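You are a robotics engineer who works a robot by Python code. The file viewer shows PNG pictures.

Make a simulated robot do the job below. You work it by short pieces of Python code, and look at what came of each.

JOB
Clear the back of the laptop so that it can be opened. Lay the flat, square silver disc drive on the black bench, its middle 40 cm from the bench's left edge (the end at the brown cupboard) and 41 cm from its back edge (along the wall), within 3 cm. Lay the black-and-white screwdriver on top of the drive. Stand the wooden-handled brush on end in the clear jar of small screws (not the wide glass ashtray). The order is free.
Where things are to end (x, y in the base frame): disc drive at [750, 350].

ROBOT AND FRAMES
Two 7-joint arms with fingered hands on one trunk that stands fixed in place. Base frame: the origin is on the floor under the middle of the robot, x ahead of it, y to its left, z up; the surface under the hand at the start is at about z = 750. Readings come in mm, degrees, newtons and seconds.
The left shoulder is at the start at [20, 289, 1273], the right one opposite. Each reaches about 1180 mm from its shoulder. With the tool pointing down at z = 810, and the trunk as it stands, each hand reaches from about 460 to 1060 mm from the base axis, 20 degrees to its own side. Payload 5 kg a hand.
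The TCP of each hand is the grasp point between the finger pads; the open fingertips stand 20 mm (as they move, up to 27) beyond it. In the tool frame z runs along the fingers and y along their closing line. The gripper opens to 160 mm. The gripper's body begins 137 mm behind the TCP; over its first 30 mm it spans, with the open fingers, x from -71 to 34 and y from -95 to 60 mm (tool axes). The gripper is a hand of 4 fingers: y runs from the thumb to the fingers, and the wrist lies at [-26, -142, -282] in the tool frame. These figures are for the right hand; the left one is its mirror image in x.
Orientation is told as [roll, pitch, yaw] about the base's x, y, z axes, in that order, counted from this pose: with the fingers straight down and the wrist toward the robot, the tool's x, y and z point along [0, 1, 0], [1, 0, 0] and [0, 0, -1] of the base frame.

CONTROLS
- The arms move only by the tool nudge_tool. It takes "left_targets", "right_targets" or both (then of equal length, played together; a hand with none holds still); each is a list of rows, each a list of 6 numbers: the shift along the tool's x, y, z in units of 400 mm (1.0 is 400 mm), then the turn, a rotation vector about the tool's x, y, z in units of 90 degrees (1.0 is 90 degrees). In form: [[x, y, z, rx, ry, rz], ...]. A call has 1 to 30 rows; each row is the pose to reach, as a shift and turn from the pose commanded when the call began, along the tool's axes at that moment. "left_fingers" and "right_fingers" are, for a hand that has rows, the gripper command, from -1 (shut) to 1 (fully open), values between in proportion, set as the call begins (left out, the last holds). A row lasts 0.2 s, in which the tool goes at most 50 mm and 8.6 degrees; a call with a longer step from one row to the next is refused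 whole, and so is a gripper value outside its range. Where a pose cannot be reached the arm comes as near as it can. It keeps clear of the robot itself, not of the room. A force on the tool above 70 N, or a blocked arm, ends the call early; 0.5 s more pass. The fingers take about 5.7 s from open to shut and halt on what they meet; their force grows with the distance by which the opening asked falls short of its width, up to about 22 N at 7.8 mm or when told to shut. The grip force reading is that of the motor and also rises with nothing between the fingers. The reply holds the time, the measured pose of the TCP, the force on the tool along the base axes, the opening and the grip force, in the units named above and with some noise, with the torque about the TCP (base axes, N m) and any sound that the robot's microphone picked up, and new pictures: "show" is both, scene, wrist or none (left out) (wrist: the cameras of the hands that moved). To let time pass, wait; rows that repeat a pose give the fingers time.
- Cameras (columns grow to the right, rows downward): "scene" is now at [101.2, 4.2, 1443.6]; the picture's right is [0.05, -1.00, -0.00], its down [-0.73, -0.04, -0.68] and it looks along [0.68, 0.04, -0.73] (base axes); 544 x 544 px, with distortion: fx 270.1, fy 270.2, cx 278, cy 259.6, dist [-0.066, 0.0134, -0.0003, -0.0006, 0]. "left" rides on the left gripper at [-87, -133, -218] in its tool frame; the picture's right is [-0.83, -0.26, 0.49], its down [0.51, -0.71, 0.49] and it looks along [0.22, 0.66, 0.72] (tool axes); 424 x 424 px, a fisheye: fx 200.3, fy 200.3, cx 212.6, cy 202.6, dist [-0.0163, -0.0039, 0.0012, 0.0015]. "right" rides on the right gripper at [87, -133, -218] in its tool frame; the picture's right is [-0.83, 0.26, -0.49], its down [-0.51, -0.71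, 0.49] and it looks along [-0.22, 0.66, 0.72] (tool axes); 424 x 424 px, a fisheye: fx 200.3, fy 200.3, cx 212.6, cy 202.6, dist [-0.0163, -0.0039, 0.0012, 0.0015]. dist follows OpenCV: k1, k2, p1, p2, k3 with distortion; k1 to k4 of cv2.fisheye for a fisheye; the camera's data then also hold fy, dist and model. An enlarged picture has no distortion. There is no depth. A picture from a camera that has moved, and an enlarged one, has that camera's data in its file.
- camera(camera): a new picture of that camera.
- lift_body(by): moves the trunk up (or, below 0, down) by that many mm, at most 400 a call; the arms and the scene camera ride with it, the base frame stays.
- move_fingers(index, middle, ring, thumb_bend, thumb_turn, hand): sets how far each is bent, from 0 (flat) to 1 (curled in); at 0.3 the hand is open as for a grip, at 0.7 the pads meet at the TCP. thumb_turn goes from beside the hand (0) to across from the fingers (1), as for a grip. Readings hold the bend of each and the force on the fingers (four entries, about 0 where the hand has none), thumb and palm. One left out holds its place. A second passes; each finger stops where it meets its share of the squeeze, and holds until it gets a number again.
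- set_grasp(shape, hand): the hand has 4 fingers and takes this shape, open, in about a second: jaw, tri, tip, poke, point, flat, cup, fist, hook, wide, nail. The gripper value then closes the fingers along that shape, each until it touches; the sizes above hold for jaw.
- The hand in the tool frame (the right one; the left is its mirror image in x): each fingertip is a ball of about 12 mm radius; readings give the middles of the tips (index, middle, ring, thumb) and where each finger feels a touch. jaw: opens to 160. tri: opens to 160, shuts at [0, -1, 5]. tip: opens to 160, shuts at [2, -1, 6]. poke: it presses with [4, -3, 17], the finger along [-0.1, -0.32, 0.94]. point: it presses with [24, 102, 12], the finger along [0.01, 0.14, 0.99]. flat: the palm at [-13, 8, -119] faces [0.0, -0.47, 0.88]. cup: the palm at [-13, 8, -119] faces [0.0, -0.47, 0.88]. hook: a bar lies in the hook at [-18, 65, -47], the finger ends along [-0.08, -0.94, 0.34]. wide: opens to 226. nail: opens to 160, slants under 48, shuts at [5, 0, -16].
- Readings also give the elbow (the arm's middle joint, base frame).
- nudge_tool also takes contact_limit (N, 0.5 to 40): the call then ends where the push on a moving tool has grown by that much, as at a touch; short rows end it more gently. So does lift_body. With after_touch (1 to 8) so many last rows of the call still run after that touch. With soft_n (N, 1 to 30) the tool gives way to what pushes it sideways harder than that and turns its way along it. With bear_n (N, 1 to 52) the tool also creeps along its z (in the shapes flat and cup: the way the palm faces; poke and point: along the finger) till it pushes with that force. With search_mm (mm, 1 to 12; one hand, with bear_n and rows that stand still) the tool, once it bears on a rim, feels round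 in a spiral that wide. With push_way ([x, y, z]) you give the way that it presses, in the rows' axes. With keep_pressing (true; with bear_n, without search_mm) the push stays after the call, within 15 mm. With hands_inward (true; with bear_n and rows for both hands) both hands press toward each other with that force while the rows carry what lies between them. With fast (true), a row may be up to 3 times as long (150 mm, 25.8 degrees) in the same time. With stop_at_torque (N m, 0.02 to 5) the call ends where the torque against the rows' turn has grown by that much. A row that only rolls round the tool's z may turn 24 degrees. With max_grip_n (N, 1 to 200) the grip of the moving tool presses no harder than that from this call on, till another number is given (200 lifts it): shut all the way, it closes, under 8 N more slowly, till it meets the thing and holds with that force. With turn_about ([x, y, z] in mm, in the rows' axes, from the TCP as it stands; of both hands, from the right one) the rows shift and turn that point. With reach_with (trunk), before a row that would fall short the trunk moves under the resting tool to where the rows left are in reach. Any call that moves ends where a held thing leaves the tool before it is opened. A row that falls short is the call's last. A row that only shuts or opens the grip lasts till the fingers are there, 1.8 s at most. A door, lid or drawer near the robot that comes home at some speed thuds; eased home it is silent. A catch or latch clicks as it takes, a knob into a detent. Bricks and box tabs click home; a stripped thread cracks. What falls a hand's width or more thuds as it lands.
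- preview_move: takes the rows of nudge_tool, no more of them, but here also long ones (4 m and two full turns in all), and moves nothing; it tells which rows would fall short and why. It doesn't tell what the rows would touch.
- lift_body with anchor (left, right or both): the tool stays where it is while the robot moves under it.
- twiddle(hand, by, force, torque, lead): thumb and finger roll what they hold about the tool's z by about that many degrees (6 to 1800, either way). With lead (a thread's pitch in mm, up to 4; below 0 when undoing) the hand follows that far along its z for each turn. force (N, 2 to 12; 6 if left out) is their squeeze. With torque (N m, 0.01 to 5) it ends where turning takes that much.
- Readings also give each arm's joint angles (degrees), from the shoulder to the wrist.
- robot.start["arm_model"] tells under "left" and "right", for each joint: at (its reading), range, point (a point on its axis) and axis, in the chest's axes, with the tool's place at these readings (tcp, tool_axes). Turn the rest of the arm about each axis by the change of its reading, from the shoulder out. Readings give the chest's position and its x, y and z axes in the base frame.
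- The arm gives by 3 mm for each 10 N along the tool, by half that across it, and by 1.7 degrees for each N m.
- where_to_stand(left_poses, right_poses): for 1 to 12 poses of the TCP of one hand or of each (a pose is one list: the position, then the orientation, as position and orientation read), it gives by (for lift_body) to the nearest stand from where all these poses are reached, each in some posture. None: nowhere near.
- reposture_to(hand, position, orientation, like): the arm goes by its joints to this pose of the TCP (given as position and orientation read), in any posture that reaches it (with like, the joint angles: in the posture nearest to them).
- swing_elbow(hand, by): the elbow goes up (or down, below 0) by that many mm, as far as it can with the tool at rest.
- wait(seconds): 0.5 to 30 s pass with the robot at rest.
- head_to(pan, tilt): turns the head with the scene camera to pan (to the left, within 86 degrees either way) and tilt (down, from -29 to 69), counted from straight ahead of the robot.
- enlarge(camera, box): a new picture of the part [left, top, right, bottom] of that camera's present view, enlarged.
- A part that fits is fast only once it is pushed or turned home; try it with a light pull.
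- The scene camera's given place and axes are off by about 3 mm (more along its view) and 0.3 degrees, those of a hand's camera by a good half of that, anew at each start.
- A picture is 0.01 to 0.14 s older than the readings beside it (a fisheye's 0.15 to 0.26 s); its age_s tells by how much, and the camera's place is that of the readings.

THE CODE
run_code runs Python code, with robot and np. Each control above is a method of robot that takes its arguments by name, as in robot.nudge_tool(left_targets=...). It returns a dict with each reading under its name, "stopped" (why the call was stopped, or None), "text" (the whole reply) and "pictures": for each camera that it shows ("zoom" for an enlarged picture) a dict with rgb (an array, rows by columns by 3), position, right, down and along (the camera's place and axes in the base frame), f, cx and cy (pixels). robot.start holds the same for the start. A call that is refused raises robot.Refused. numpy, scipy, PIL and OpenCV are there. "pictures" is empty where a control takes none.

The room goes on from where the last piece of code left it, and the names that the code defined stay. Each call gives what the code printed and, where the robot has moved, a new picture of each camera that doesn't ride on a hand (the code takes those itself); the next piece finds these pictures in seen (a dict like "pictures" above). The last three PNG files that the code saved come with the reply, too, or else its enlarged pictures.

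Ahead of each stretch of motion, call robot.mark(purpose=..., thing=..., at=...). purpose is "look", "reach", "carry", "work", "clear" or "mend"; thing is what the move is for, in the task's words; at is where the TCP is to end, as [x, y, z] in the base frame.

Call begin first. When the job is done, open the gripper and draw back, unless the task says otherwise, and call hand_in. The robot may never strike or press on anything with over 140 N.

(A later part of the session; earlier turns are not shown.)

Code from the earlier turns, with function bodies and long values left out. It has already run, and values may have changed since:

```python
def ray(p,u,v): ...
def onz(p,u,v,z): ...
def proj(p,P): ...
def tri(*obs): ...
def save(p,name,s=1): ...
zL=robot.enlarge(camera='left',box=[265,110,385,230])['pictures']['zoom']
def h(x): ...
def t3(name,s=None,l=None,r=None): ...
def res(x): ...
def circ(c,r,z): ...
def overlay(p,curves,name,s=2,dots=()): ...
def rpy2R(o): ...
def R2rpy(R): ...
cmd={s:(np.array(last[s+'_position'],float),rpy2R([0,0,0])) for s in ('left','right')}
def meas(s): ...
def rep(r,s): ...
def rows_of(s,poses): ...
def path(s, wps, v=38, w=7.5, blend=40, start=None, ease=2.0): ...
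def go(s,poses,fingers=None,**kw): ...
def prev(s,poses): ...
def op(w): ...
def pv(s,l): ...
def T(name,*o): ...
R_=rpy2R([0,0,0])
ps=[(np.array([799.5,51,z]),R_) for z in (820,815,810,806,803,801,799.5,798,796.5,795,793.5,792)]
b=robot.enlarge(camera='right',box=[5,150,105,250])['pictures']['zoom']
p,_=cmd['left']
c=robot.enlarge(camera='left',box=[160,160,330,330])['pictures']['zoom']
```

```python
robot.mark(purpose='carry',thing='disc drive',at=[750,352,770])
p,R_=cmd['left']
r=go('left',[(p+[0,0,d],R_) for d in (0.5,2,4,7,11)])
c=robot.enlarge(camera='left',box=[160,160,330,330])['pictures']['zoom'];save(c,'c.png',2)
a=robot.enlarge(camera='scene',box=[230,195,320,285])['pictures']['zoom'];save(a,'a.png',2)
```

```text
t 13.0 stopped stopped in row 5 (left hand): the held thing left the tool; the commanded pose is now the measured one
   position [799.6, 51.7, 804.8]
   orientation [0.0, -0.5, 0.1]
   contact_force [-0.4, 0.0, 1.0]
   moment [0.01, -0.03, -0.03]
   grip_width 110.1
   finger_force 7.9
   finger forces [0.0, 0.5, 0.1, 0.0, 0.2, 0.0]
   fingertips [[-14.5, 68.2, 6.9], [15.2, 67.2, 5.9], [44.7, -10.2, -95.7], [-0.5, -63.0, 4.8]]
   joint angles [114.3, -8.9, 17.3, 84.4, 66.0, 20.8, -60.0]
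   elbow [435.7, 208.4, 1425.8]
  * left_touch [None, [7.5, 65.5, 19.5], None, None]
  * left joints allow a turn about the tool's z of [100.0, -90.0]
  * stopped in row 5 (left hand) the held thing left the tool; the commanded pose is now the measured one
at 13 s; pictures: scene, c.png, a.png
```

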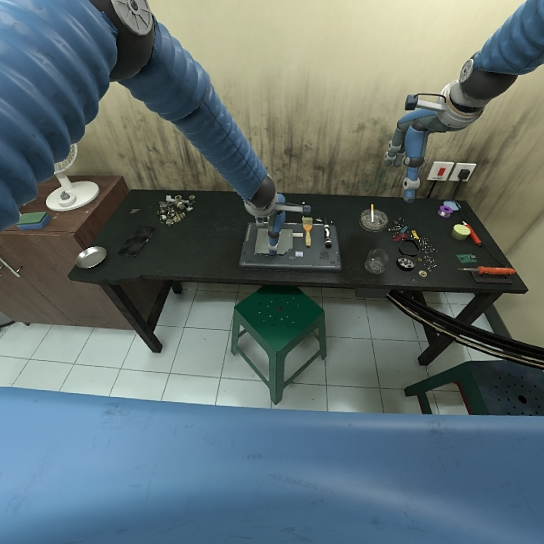

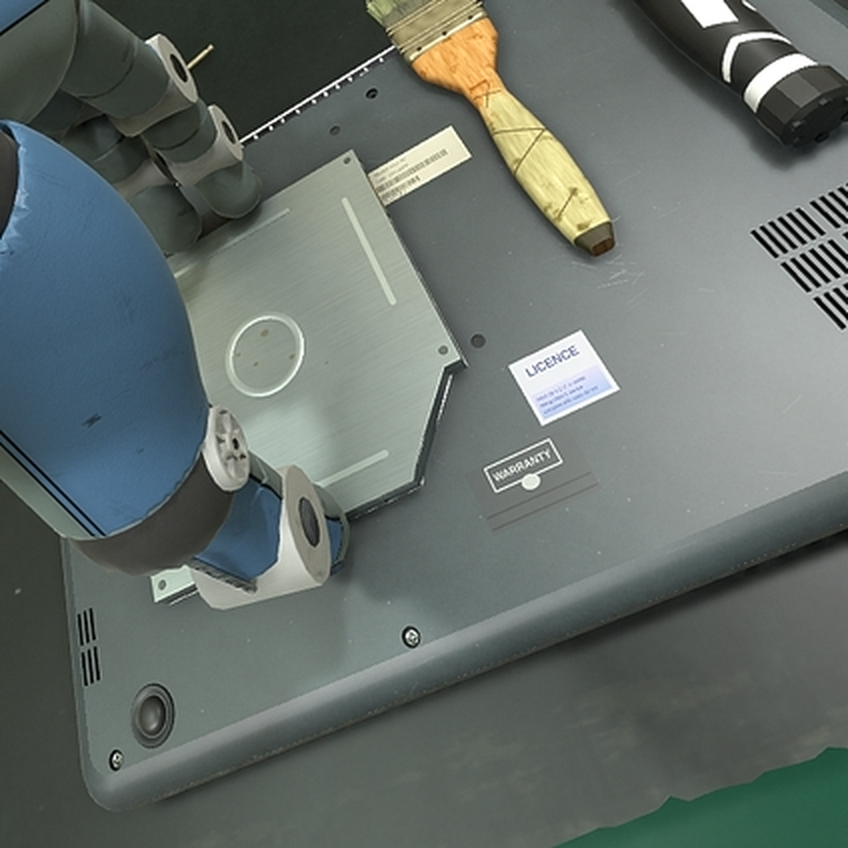

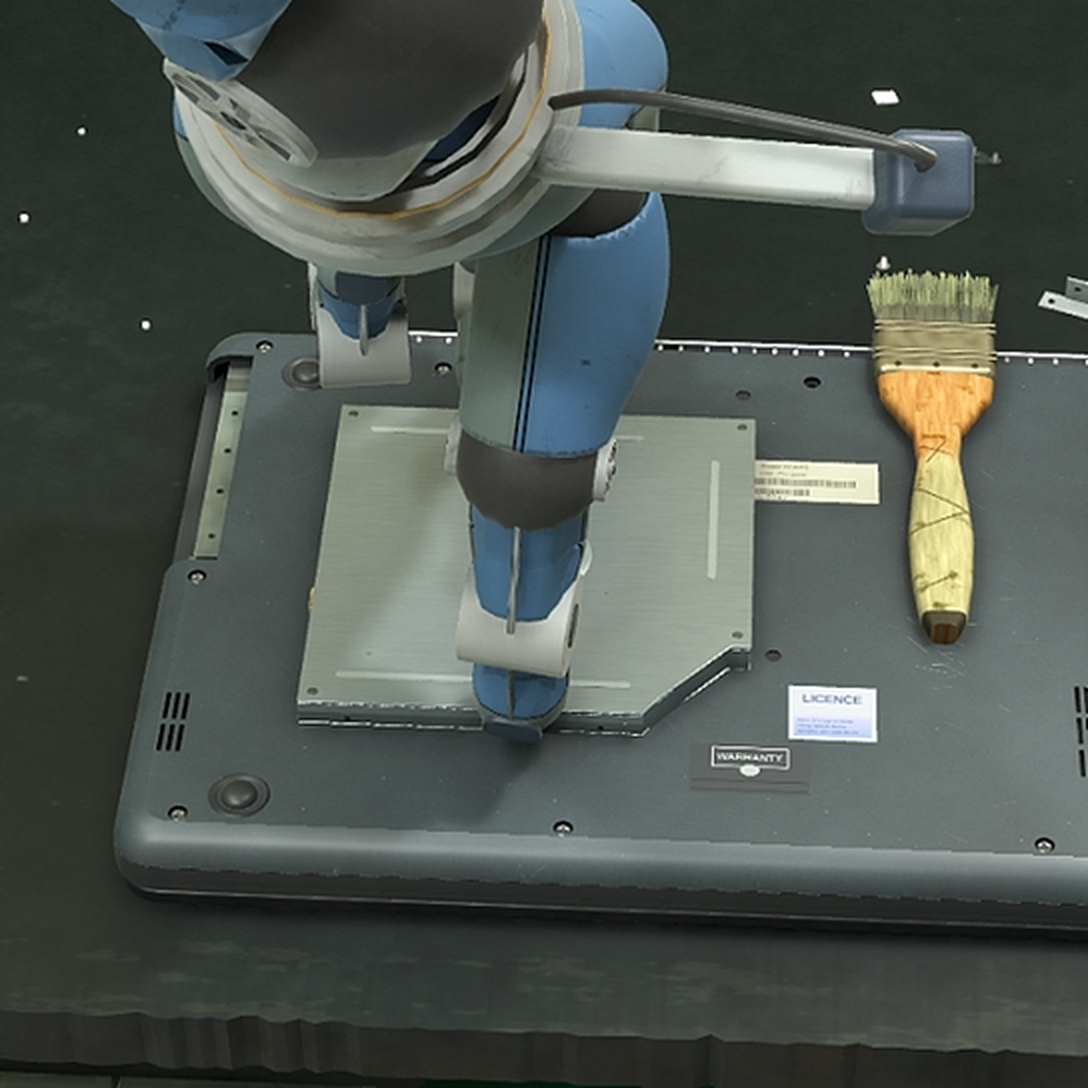

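```python
for n,(u,v) in dict(FL=(162,584),BR=(347,160),FR=(443,350),ring=(265,356)).items(): print(n,onz(c,h(u),h(v),787))
print('foot',onz(c,h(152),h(715),778),'screw',onz(c,h(116),h(759),777.5))
for uv in ((62,550),(80,700),(90,775)): print('edge',[onz(c,h(uv[0]),h(uv[1]),z) for z in (770,775)])
for uv in ((0,545),(50,640),(135,745)): print('edge zL',[onz(zL,h(uv[0]),h(uv[1]),z) for z in (756,762,770)])
for uv in ((160,580),(135,720),(117,830),(205,380)): print('edge S',[onz(a,h(uv[0]),h(uv[1]),z) for z in (765,772)])
for uv in ((222,558),(250,372),(238,793),(310,372),(177,813)): print('cut S',onz(a,h(uv[0]),h(uv[1]),779))
d=robot.enlarge(camera='scene',box=[230,210,295,275])['pictures']['zoom'];save(d,'d.png',2)
e=robot.enlarge(camera='left',box=[150,270,240,360])['pictures']['zoom'];save(e,'e.png',2)
```

```text
FL [743.269 108.391 787.   ]
BR [862.255 -11.368 787.   ]
FR [771.639 -11.01  787.   ]
ring [800.921  48.341 787.   ]
foot [710.896 125.97  778.   ] screw [703.707 142.136 777.5  ]
edge [array([777.406, 161.361, 770.   ]), array([775.162, 157.443, 775.   ])]
edge [array([725.411, 159.734, 770.   ]), array([724.2  , 155.848, 775.   ])]
edge [array([703.602, 158.651, 770.   ]), array([702.825, 154.787, 775.   ])]
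edge zL [array([890.438, 161.56 , 756.   ]), array([885.424, 162.052, 762.   ]), array([878.738, 162.707, 770.   ])]
edge zL [array([796.64 , 169.724, 756.   ]), array([792.831, 170.11 , 762.   ]), array([787.753, 170.626, 770.   ])]
edge zL [array([704.543, 162.712, 756.   ]), array([701.919, 163.189, 762.   ]), array([698.42 , 163.825, 770.   ])]
edge S [array([809.033, 169.211, 765.   ]), array([801.745, 167.489, 772.   ])]
edge S [array([750.073, 168.099, 765.   ]), array([743.393, 166.388, 772.   ])]
edge S [array([707.041, 166.825, 765.   ]), array([700.806, 165.128, 772.   ])]
edge S [array([902.681, 167.983, 765.   ]), array([894.426, 166.274, 772.   ])]
cut S [804.88  148.623 779.   ]
cut S [890.794 150.848 779.   ]
cut S [710.12  131.853 779.   ]
cut S [891.775 131.872 779.   ]
cut S [701.738 147.784 779.   ]
at 13 s; pictures: d.png, e.png
```

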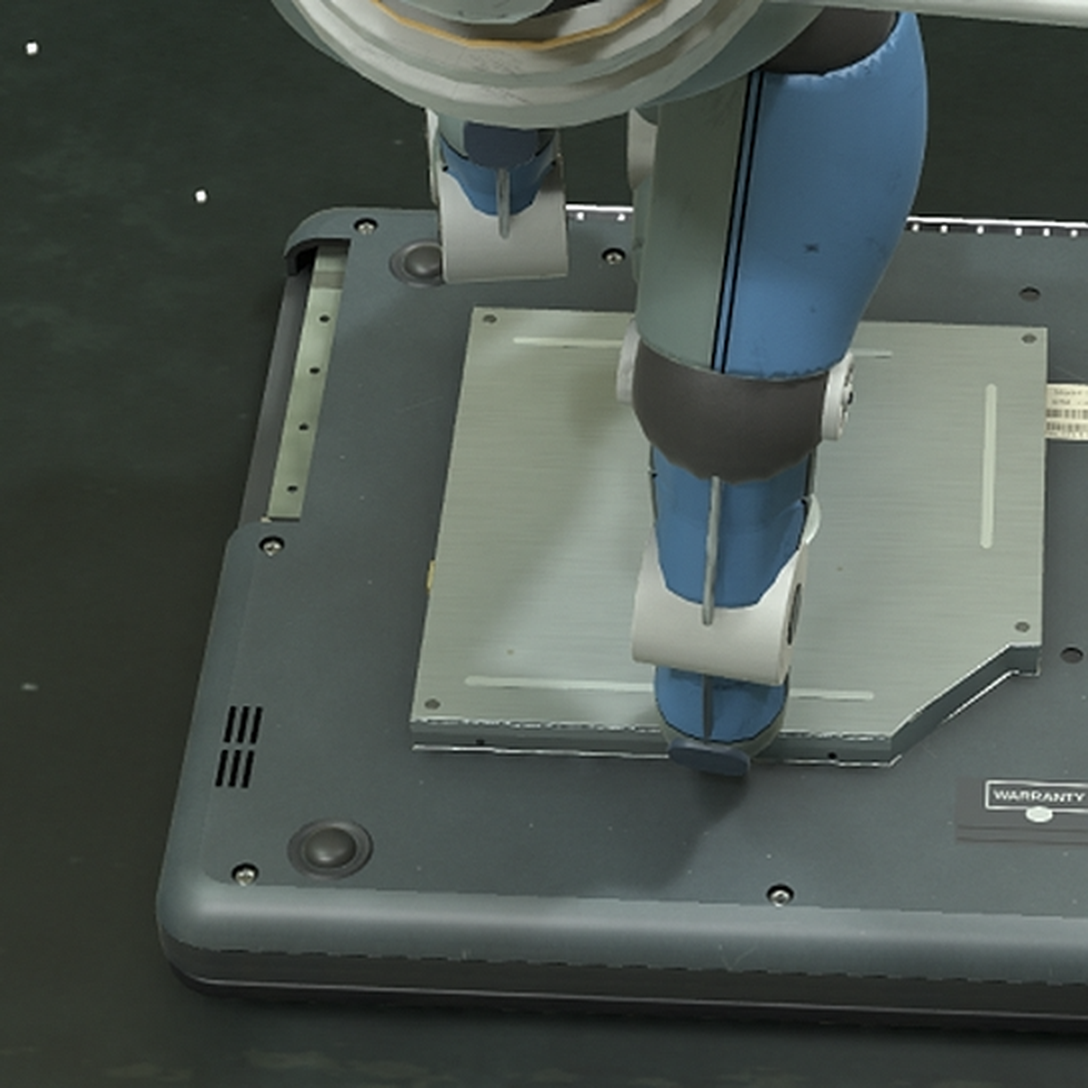

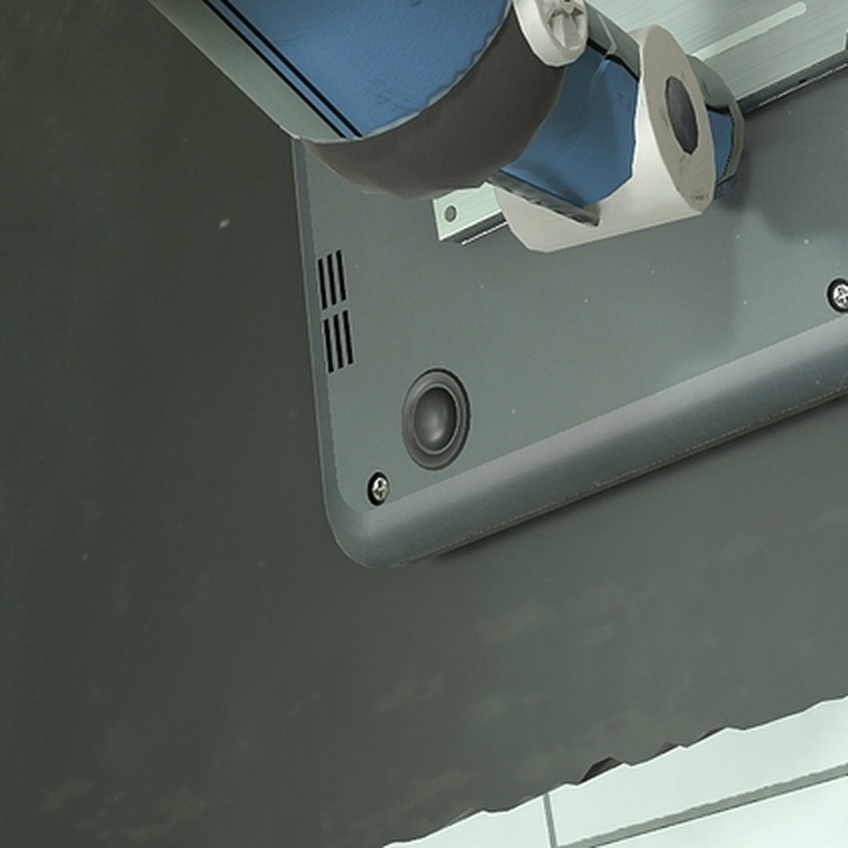

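```python
robot.mark(purpose='mend',thing='disc drive',at=[802,86,797])
p,_=cmd['left'];R_=rpy2R([0,-0.7,0])
ps=[(np.array(q,float),R_) for q in ([800,52,806.5],[800.5,56,808],[801,64,809],[801.5,73,809],[802,81,808],[802,85,807],[802,86,805],[802,86,802],[802,86,799],[802,86,797])]
r=go('left',ps,fingers=op(142))
c=robot.enlarge(camera='left',box=[160,160,330,330])['pictures']['zoom'];save(c,'c.png',2)
```

```text
t 15.5 stopped None
   position [802.4, 84.4, 796.4]
   orientation [0.0, -0.8, -0.1]
   contact_force [-0.8, -0.5, -0.5]
   moment [-0.01, 0.0, 0.01]
   grip_width 141.7
   finger_force 0.1
   finger forces [0.0, 0.0, 0.0, 0.0, 0.1, 0.1]
   fingertips [[-14.6, 82.7, 6.1], [14.8, 82.9, 5.2], [44.3, -11.1, -87.6], [0.0, -83.9, 4.9]]
   joint angles [113.3, -4.6, 17.9, 85.8, 58.5, 21.7, -57.0]
   elbow [443.1, 244.0, 1419.0]
  * left joints allow a turn about the tool's z of [100.0, -90.0]
at 16 s; pictures: scene, c.png
```

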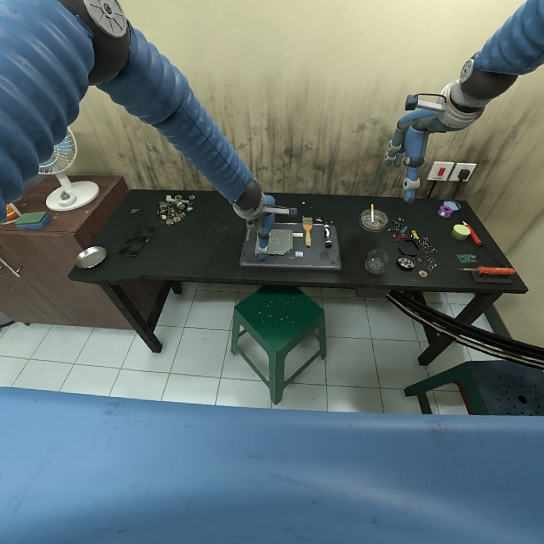

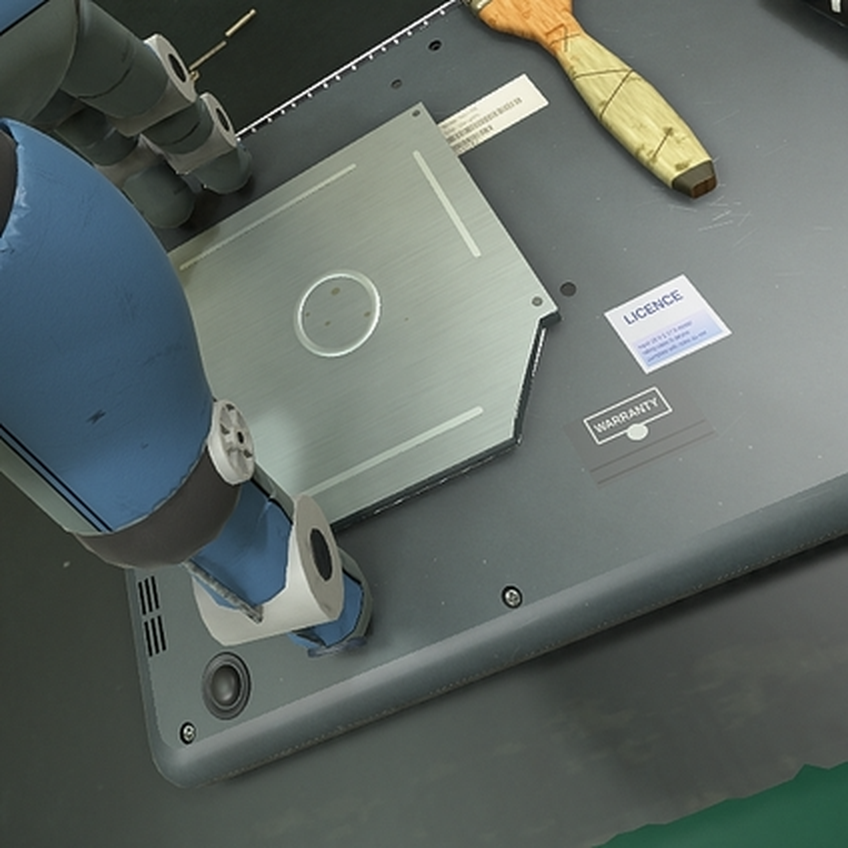

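```python
r=go('left',[cmd['left']]*2,fingers=op(116),max_grip_n=5)
ps=path('left',[([803,150,796.7],[0,-0.7,4])],v=6)
r=go('left',ps,contact_limit=9)
c=robot.enlarge(camera='left',box=[160,160,330,330])['pictures']['zoom'];save(c,'c.png',2)
a=robot.enlarge(camera='scene',box=[215,195,305,285])['pictures']['zoom'];save(a,'a.png',2)
```

```text
t 17.0 stopped None
   position [802.0, 84.7, 796.5]
   orientation [0.0, -0.8, -0.1]
   contact_force [-0.3, -1.5, 1.4]
   moment [-0.03, 0.01, -0.01]
   grip_width 121.2
   finger_force 4.5
   finger forces [1.4, 1.7, 0.0, 0.1, 4.1, 0.0]
   fingertips [[-15.1, 72.7, 5.8], [14.5, 72.8, 5.4], [45.2, -9.4, -100.0], [0.2, -74.3, 5.2]]
   joint angles [113.3, -4.5, 17.9, 85.9, 58.4, 21.8, -56.9]
   elbow [440.0, 241.2, 1417.6]
  * left_mean force [-0.47, 0.04, 0.63]
  * left_touch [[-14.8, 64.3, 11.3], [15.5, 64.8, 11.7], None, [0.3, -64.6, 10.6]]
  * right_mean force [-0.05, 0.05, -0.17]
  * left joints allow a turn about the tool's z of [100.0, -90.0]
t 20.6 stopped None
   position [803.9, 147.7, 797.5]
   orientation [0.0, -1.1, 3.7]
   contact_force [-0.3, -1.4, 3.9]
   moment [0.01, 0.01, 0.0]
   grip_width 120.1
   finger_force 5.1
   finger forces [1.8, 2.1, 0.0, 0.0, 4.2, 0.0]
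   fingertips [[-15.3, 72.7, 5.1], [14.8, 72.5, 5.9], [45.0, -7.7, -101.3], [-0.9, -71.2, 5.0]]
   joint angles [114.0, 0.9, 17.0, 88.6, 53.9, 22.9, -53.9]
   elbow [441.3, 286.6, 1423.7]
  * left_touch [[-15.0, 65.7, 13.7], [15.2, 65.3, 14.0], None, [-0.2, -61.9, 12.0]]
  * left joints allow a turn about the tool's z of [100.0, -100.0]
at 21 s; pictures: scene, c.png, a.png
```

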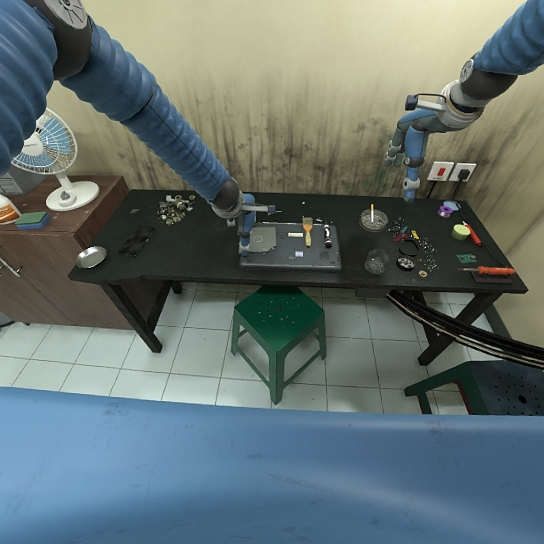

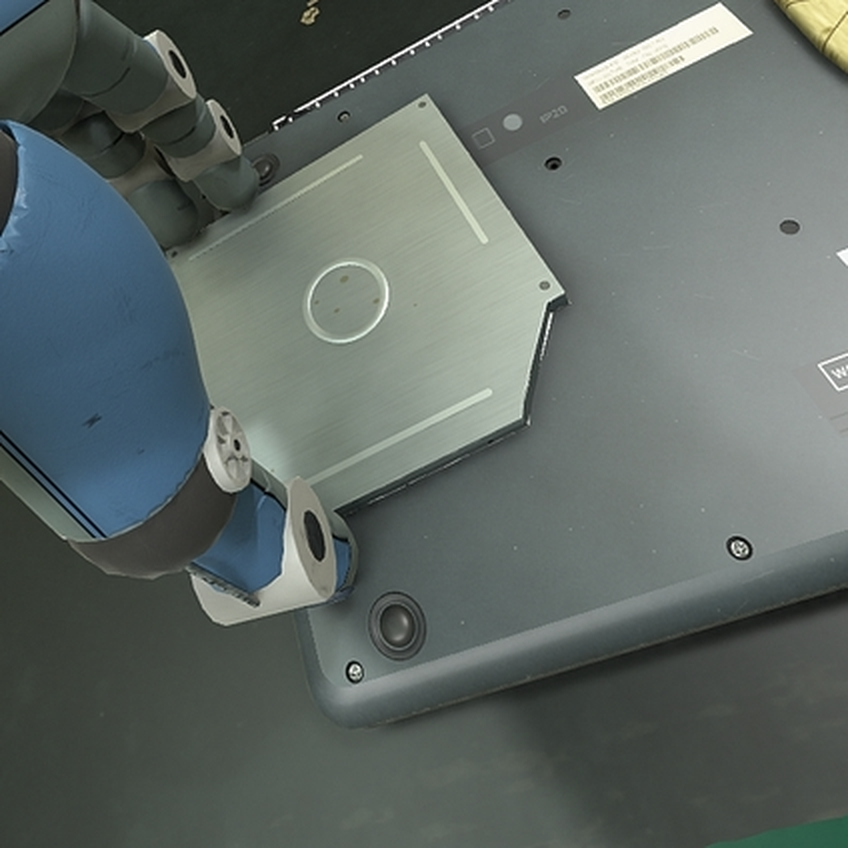

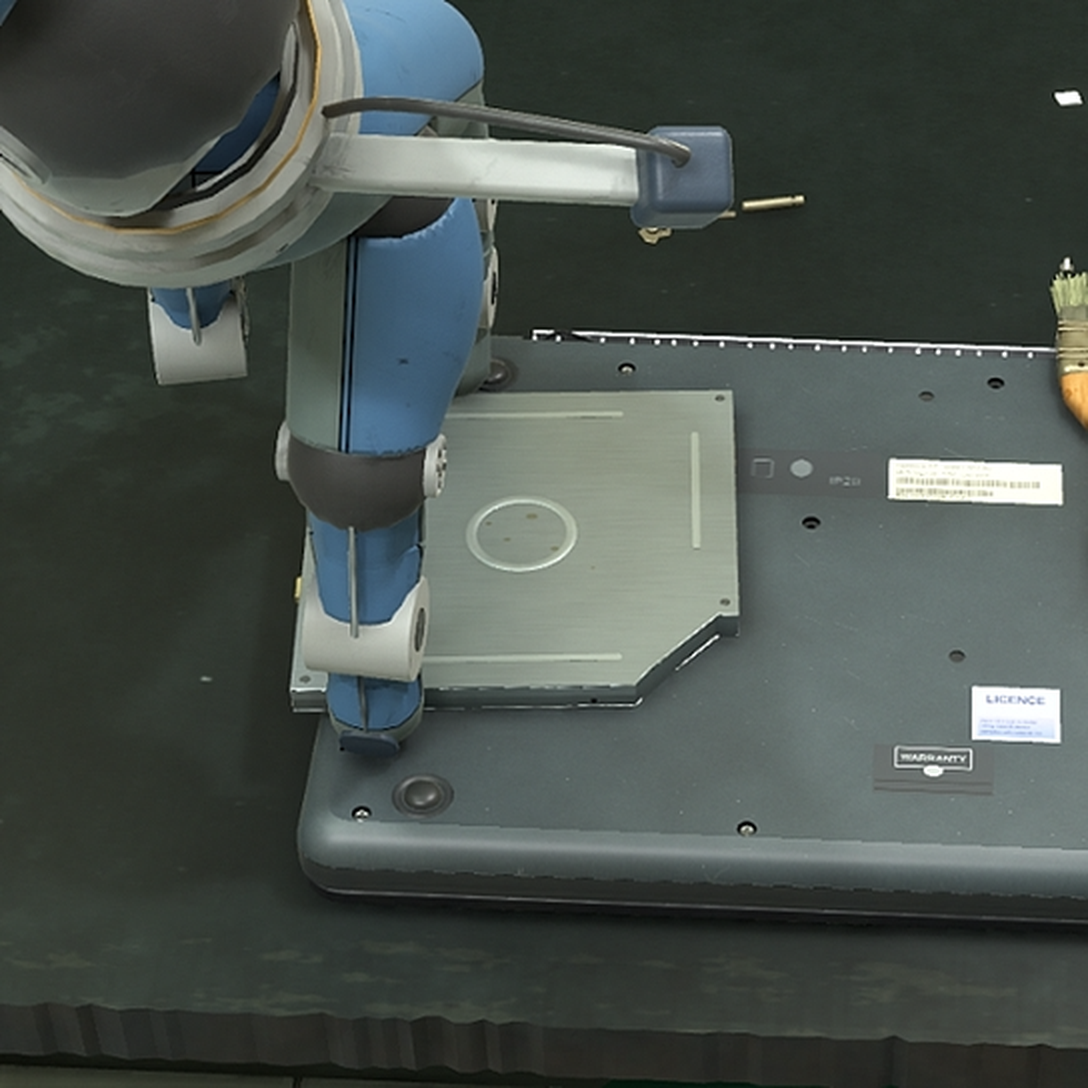

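```python
for n,(u,v) in dict(BL=(172,254),BR=(422,104),FR=(544,286),ring=(346,300)).items(): print(n,onz(c,h(u),h(v),787))
ctr=onz(c,h(346),h(300),787)
R_=rpy2R([0,-0.7,4])
r=go('left',[(np.array([803.5,149,796.7]),R_)],fingers=op(136))
r=go('left',path('left',[([806,114,796.7],R_)],v=12,ease=1.5))
r=go('left',[cmd['left']],fingers=op(118),max_grip_n=4)
r=go('left',path('left',[([804,114+144-ctr[1],796.5],[0,-0.7,5])],v=7))
c=robot.enlarge(camera='left',box=[160,160,330,330])['pictures']['zoom'];save(c,'c.png',2)
a=robot.enlarge(camera='scene',box=[205,195,295,285])['pictures']['zoom'];save(a,'a.png',2)
```

```text
BL [866.345 175.195 787.   ]
BR [874.694  54.86  787.   ]
FR [783.907  48.566 787.   ]
ring [809.594 109.796 787.   ]
t 22.2 stopped None
   position [802.1, 146.3, 800.1]
   orientation [0.0, -1.1, 3.8]
   contact_force [0.5, 0.4, -0.4]
   moment [0.01, -0.01, 0.03]
   grip_width 136.5
   finger_force 0.1
   finger forces [0.0, 0.1, 0.1, 0.0, 0.0, 0.0]
   fingertips [[-16.3, 81.0, 5.8], [16.4, 80.5, 6.4], [45.0, -10.4, -87.2], [0.2, -82.3, 4.6]]
   joint angles [114.1, 0.8, 17.0, 88.9, 53.9, 23.1, -53.7]
   elbow [441.3, 286.9, 1426.6]
  * left joints allow a turn about the tool's z of [110.0, -100.0]
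t 23.7 stopped None
   position [803.8, 113.2, 798.8]
   orientation [0.1, -0.9, 3.7]
   contact_force [-0.7, -0.3, 0.5]
   moment [0.05, -0.05, -0.01]
   grip_width 136.5
   finger_force 0.1
   finger forces [0.0, 0.0, 0.1, 0.0, 0.0, 0.1]
   fingertips [[-16.3, 81.0, 5.8], [16.4, 80.5, 6.4], [45.0, -10.4, -87.2], [0.2, -82.3, 4.6]]
   joint angles [113.8, -3.3, 16.8, 86.6, 60.0, 22.6, -56.1]
   elbow [440.4, 254.8, 1424.9]
  * left joints allow a turn about the tool's z of [100.0, -90.0]
t 25.0 stopped None
   position [806.3, 113.7, 799.5]
   orientation [-0.2, -1.0, 3.8]
   contact_force [-0.4, -0.3, 2.0]
   moment [-0.04, -0.05, -0.01]
   grip_width 119.8
   finger_force 0.1
   finger forces [1.6, 0.2, 0.1, 0.0, 0.9, 0.0]
   fingertips [[-14.5, 71.3, 7.5], [15.8, 71.7, 5.9], [45.0, -10.4, -87.2], [-0.1, -72.8, 4.6]]
   joint angles [113.8, -3.1, 17.0, 86.7, 59.5, 22.8, -55.7]
   elbow [443.8, 255.6, 1425.7]
  * left_mean force [0.37, 0.14, 0.56]
  * left_touch [[-15.1, 64.9, 15.1], None, None, [-1.1, -62.9, 12.6]]
  * right_mean force [-0.14, -0.07, -0.01]
  * left joints allow a turn about the tool's z of [100.0, -90.0]
t 27.0 stopped None
   position [801.7, 146.8, 799.8]
   orientation [-0.1, -0.9, 4.6]
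   contact_force [-0.1, -0.5, 2.4]
   moment [-0.01, -0.08, -0.03]
   grip_width 117.6
   finger_force 0.5
   finger forces [0.8, 1.0, 0.1, 0.1, 1.4, 0.1]
   fingertips [[-14.4, 70.6, 6.1], [16.6, 70.6, 5.8], [44.6, -12.0, -89.1], [-0.1, -72.8, 4.6]]
   joint angles [114.1, 0.6, 17.1, 88.8, 54.8, 23.4, -53.7]
   elbow [442.0, 280.6, 1423.7]
  * left_touch [[-15.0, 64.1, 14.8], [16.3, 63.3, 14.9], None, [0.7, -63.6, 12.9]]
  * left joints allow a turn about the tool's z of [110.0, -100.0]
at 27 s; pictures: scene, c.png, a.png
```

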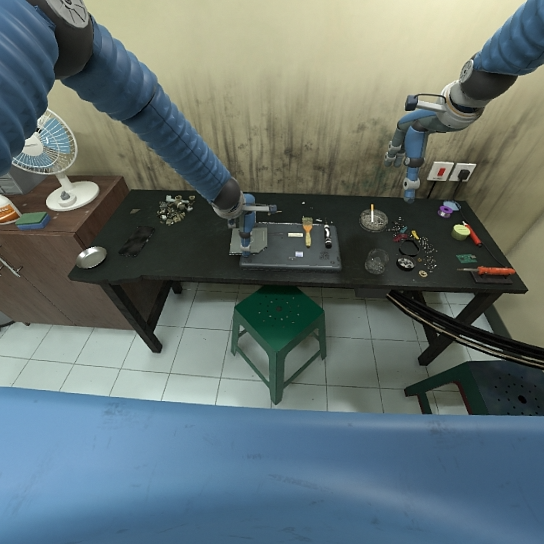

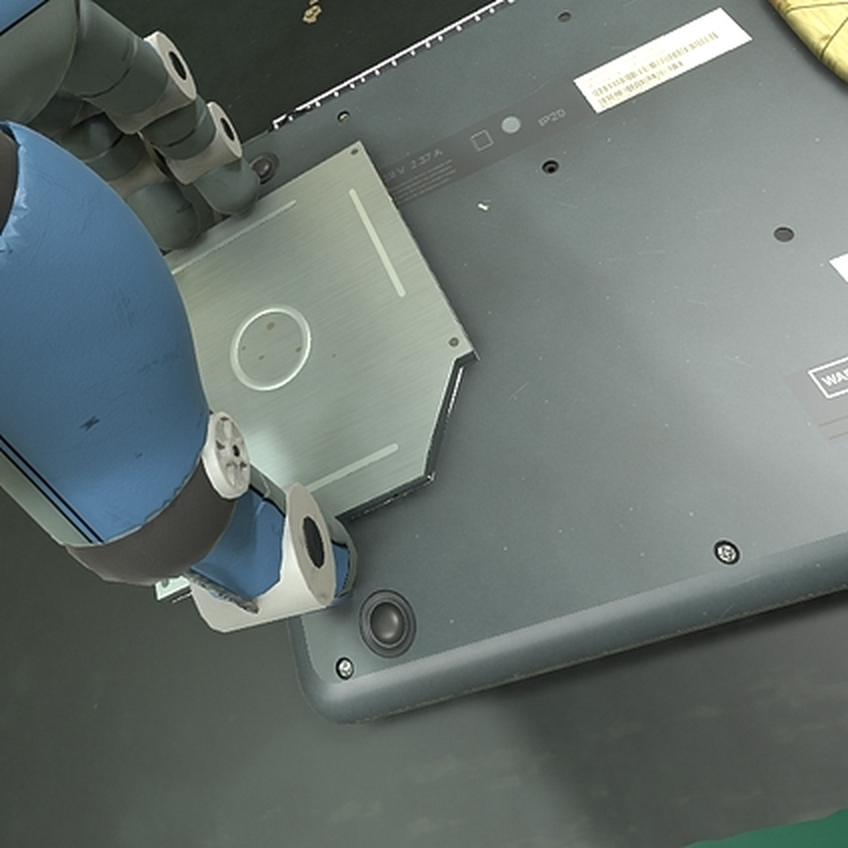

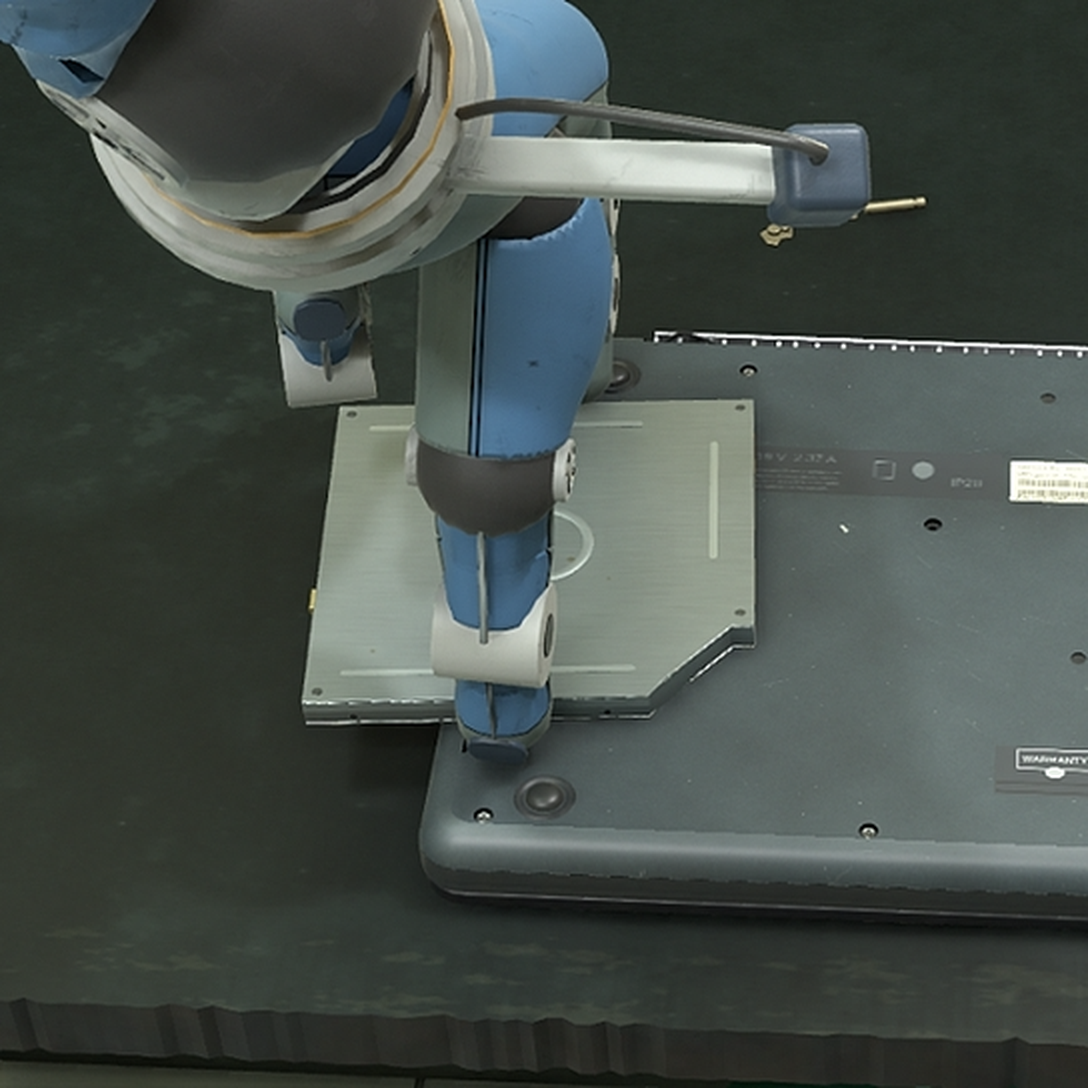

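```python
P={n:onz(c,h(u),h(v),787) for n,(u,v) in dict(FL=(164,583),BR=(354,151),FR=(454,342),ring=(271,348)).items()};print(P)
ctr=(P['FL']+P['BR'])/2; d_=P['BR']-P['FR'];yaw=np.degrees(np.arctan2(d_[1],d_[0]));print(ctr,yaw)
def sync(s): cmd[s]=meas(s)
sync('left')
r=go('left',[cmd['left']],fingers=op(140));sync('left')
R_=rpy2R([0,-0.3,yaw])
tgt=ctr+R_[:,0]*37+R_[:,1]*0;tgt[2]=797;print(tgt)
r=go('left',path('left',[(tgt,R_)],v=12,ease=1.5))
```

```text
{'FL': array([739.557, 195.792, 787.   ]), 'BR': array([867.462,  85.593, 787.   ]), 'FR': array([777.218,  78.753, 787.   ]), 'ring': array([802.216, 139.903, 787.   ])}
[803.51  140.693 787.   ] 4.334492698575021
t 28.2 stopped None
   position [801.6, 147.9, 798.4]
   orientation [0.0, -0.9, 4.6]
   contact_force [0.1, -1.4, -0.5]
   moment [-0.02, 0.01, 0.01]
   grip_width 139.3
   finger_force 0.0
   finger forces [0.0, 0.0, 0.0, 0.0, 0.0, 0.0]
   fingertips [[-15.6, 82.3, 5.7], [14.8, 82.1, 5.5], [45.4, -10.9, -86.9], [0.1, -83.6, 5.5]]
   joint angles [114.0, 0.5, 16.9, 88.8, 55.0, 23.4, -53.8]
   elbow [445.1, 287.0, 1427.1]
  * left_mean force [-0.03, -0.84, 1.2]
  * right_mean force [-0.08, 0.29, -0.08]
  * left joints allow a turn about the tool's z of [110.0, -100.0]
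[800.713 177.587 797.   ]
t 29.4 stopped None
   position [800.8, 177.8, 797.9]
   orientation [-0.1, -0.5, 4.6]
   contact_force [-0.7, 0.4, 0.0]
   moment [-0.03, -0.01, 0.0]
   grip_width 139.3
   finger_force 0.1
   finger forces [0.0, 0.0, 0.0, 0.1, 0.0, 0.0]
   fingertips [[-15.6, 82.3, 5.7], [14.8, 82.1, 5.5], [45.4, -10.9, -86.9], [0.1, -83.6, 5.5]]
   joint angles [114.2, 3.4, 16.1, 89.4, 52.5, 22.2, -53.9]
   elbow [440.3, 308.9, 1427.2]
  * left joints allow a turn about the tool's z of [100.0, -100.0]
at 29 s; pictures: scene
```

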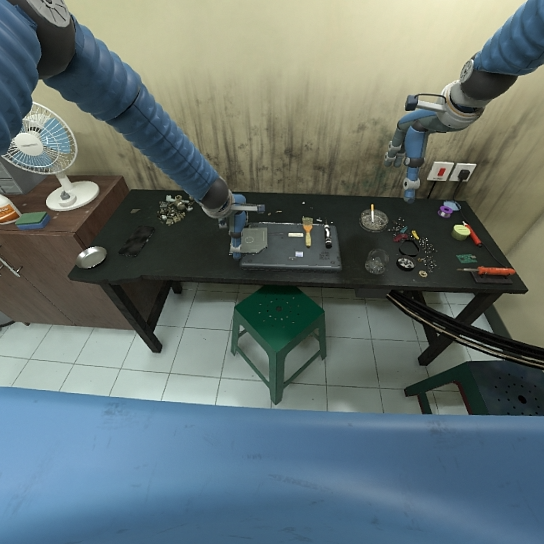

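```python
p,R_=cmd['left']
r=go('left',[(p+[0.5,0.3,-d],R_) for d in (2,4,6,7.5,8.7,9.7)],contact_limit=3)
c=robot.enlarge(camera='left',box=[160,160,330,330])['pictures']['zoom'];save(c,'c.png',2)
a=robot.enlarge(camera='scene',box=[205,195,295,285])['pictures']['zoom'];save(a,'a.png',2)
```

```text
t 30.9 stopped None
   position [801.7, 179.6, 789.0]
   orientation [0.0, -0.4, 4.7]
   contact_force [0.4, -0.4, -0.5]
   moment [-0.03, 0.01, 0.01]
   grip_width 139.3
   finger_force 0.0
   finger forces [0.1, 0.0, 0.0, 0.0, 0.0, 0.1]
   fingertips [[-15.6, 82.3, 5.7], [14.8, 82.1, 5.5], [45.4, -10.9, -86.9], [0.1, -83.6, 5.5]]
   joint angles [113.3, 3.4, 16.1, 88.8, 52.0, 22.4, -53.7]
   elbow [443.4, 307.6, 1417.8]
  * left joints allow a turn about the tool's z of [100.0, -100.0]
at 31 s; pictures: scene, c.png, a.png
```

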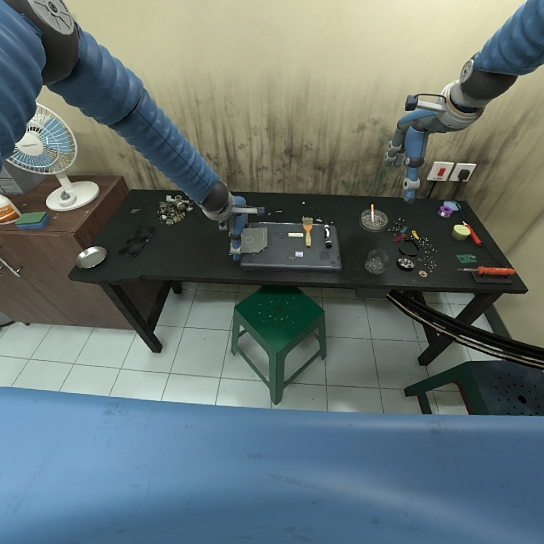

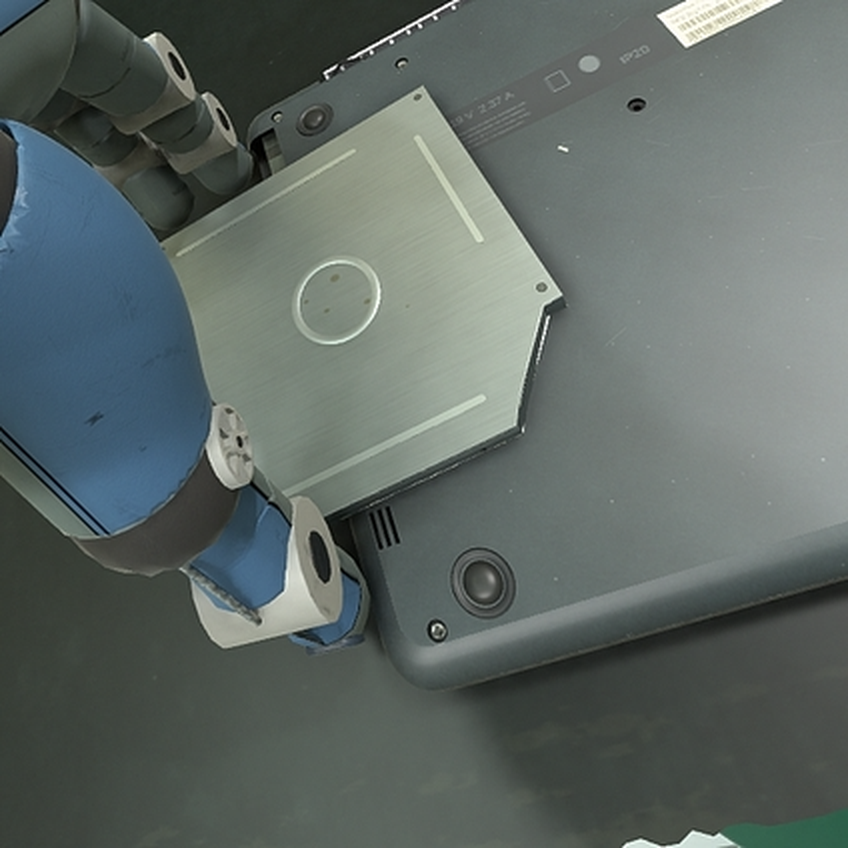

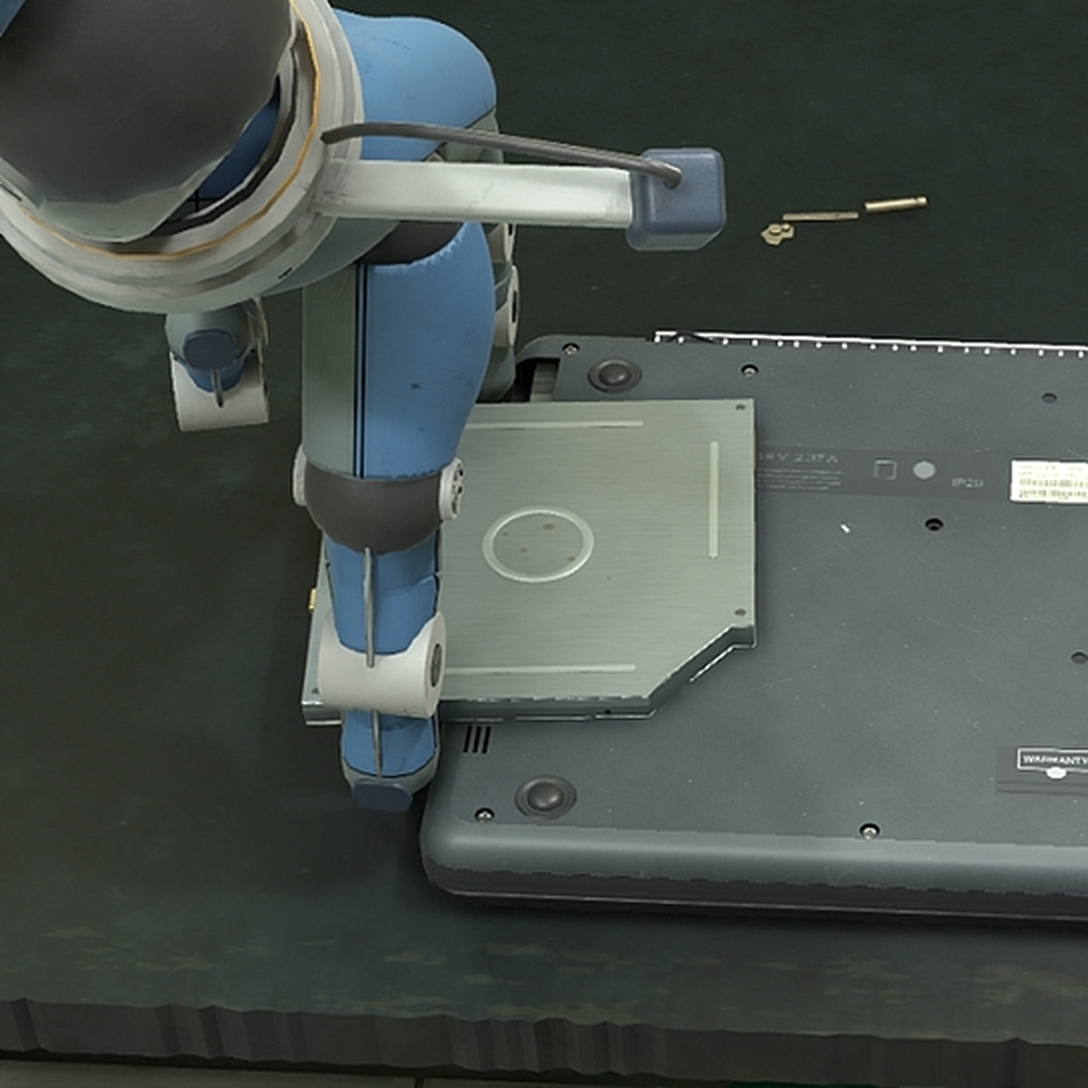

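```python
p,R_=cmd['left']
q=(p+[0.3,-3,-1.2],R_)
r=go('left',[q]*7,fingers=-1,max_grip_n=16)
```

```text
t 32.9 stopped None
   position [803.4, 175.5, 787.7]
   orientation [0.0, -0.5, 4.6]
   contact_force [0.4, 0.3, 0.4]
   moment [0.01, -0.01, -0.05]
   grip_width 123.6
   finger_force 15.7
   finger forces [6.9, 7.7, 0.0, 0.0, 15.0, 0.0]
   fingertips [[-15.0, 72.8, 6.5], [14.7, 73.6, 6.6], [44.8, -9.0, -101.3], [-0.4, -76.1, 5.1]]
   joint angles [113.0, 3.1, 16.2, 88.5, 52.0, 22.5, -53.6]
   elbow [444.1, 303.9, 1418.6]
  * left_mean force [-0.16, 0.22, -0.13]
  * left_touch [[-14.2, 62.8, 6.8], [14.8, 63.5, 6.2], None, [0.3, -65.3, 4.0]]
  * right_mean force [-0.02, -0.06, 0.08]
  * left joints allow a turn about the tool's z of [100.0, -100.0]
at 33 s; pictures: scene
```

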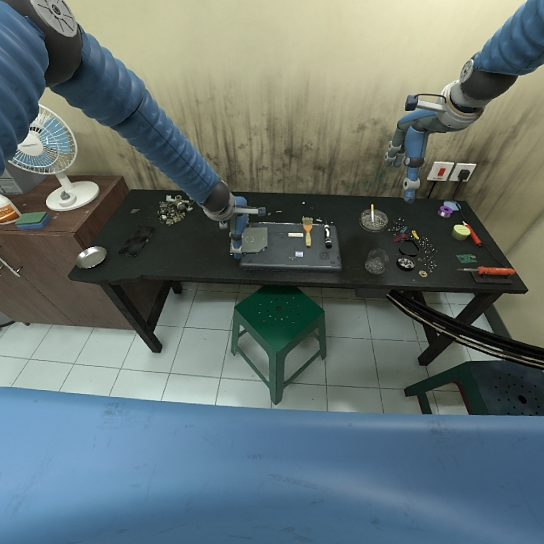

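```python
robot.mark(purpose='carry',thing='disc drive',at=[750,386,772])
c0=robot.enlarge(camera='left',box=[160,160,330,330])['pictures']['zoom'];save(c0,'c0.png',2);m0=meas('left')
p,R_=cmd['left']
r=go('left',[(p+[0,0,d],R_) for d in (2,5,9,13,15)])
c=robot.enlarge(camera='left',box=[160,160,330,330])['pictures']['zoom'];save(c,'c.png',2)
a=robot.enlarge(camera='scene',box=[130,170,300,340])['pictures']['zoom']
sq=lambda c_,z,s=64:np.array([[c_[0]+i*s,c_[1]+j*s,z] for i,j in ((-1,-1),(1,-1),(1,1),(-1,1),(-1,-1))],float)
overlay(a,[sq([750,352],752)],'a.png')
```

```text
t 34.3 stopped None
   position [802.4, 175.2, 800.9]
   orientation [0.1, -0.4, 4.4]
   contact_force [-0.4, 0.5, -1.4]
   moment [0.06, -0.05, -0.01]
   grip_width 123.3
   finger_force 15.9
   finger forces [7.2, 7.7, 0.1, 0.0, 14.8, 0.0]
   fingertips [[-15.0, 72.8, 6.5], [14.3, 73.0, 5.9], [45.4, -7.1, -103.6], [-0.4, -76.1, 5.1]]
   joint angles [114.7, 2.5, 15.5, 89.3, 53.7, 21.6, -54.2]
   elbow [440.6, 298.6, 1430.3]
  * left_touch [[-15.0, 62.9, 6.5], [14.9, 63.0, 6.2], None, [-0.2, -64.2, 4.0]]
  * left joints allow a turn about the tool's z of [100.0, -100.0]
at 34 s; pictures: scene, c0.png, c.png, a.png
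```

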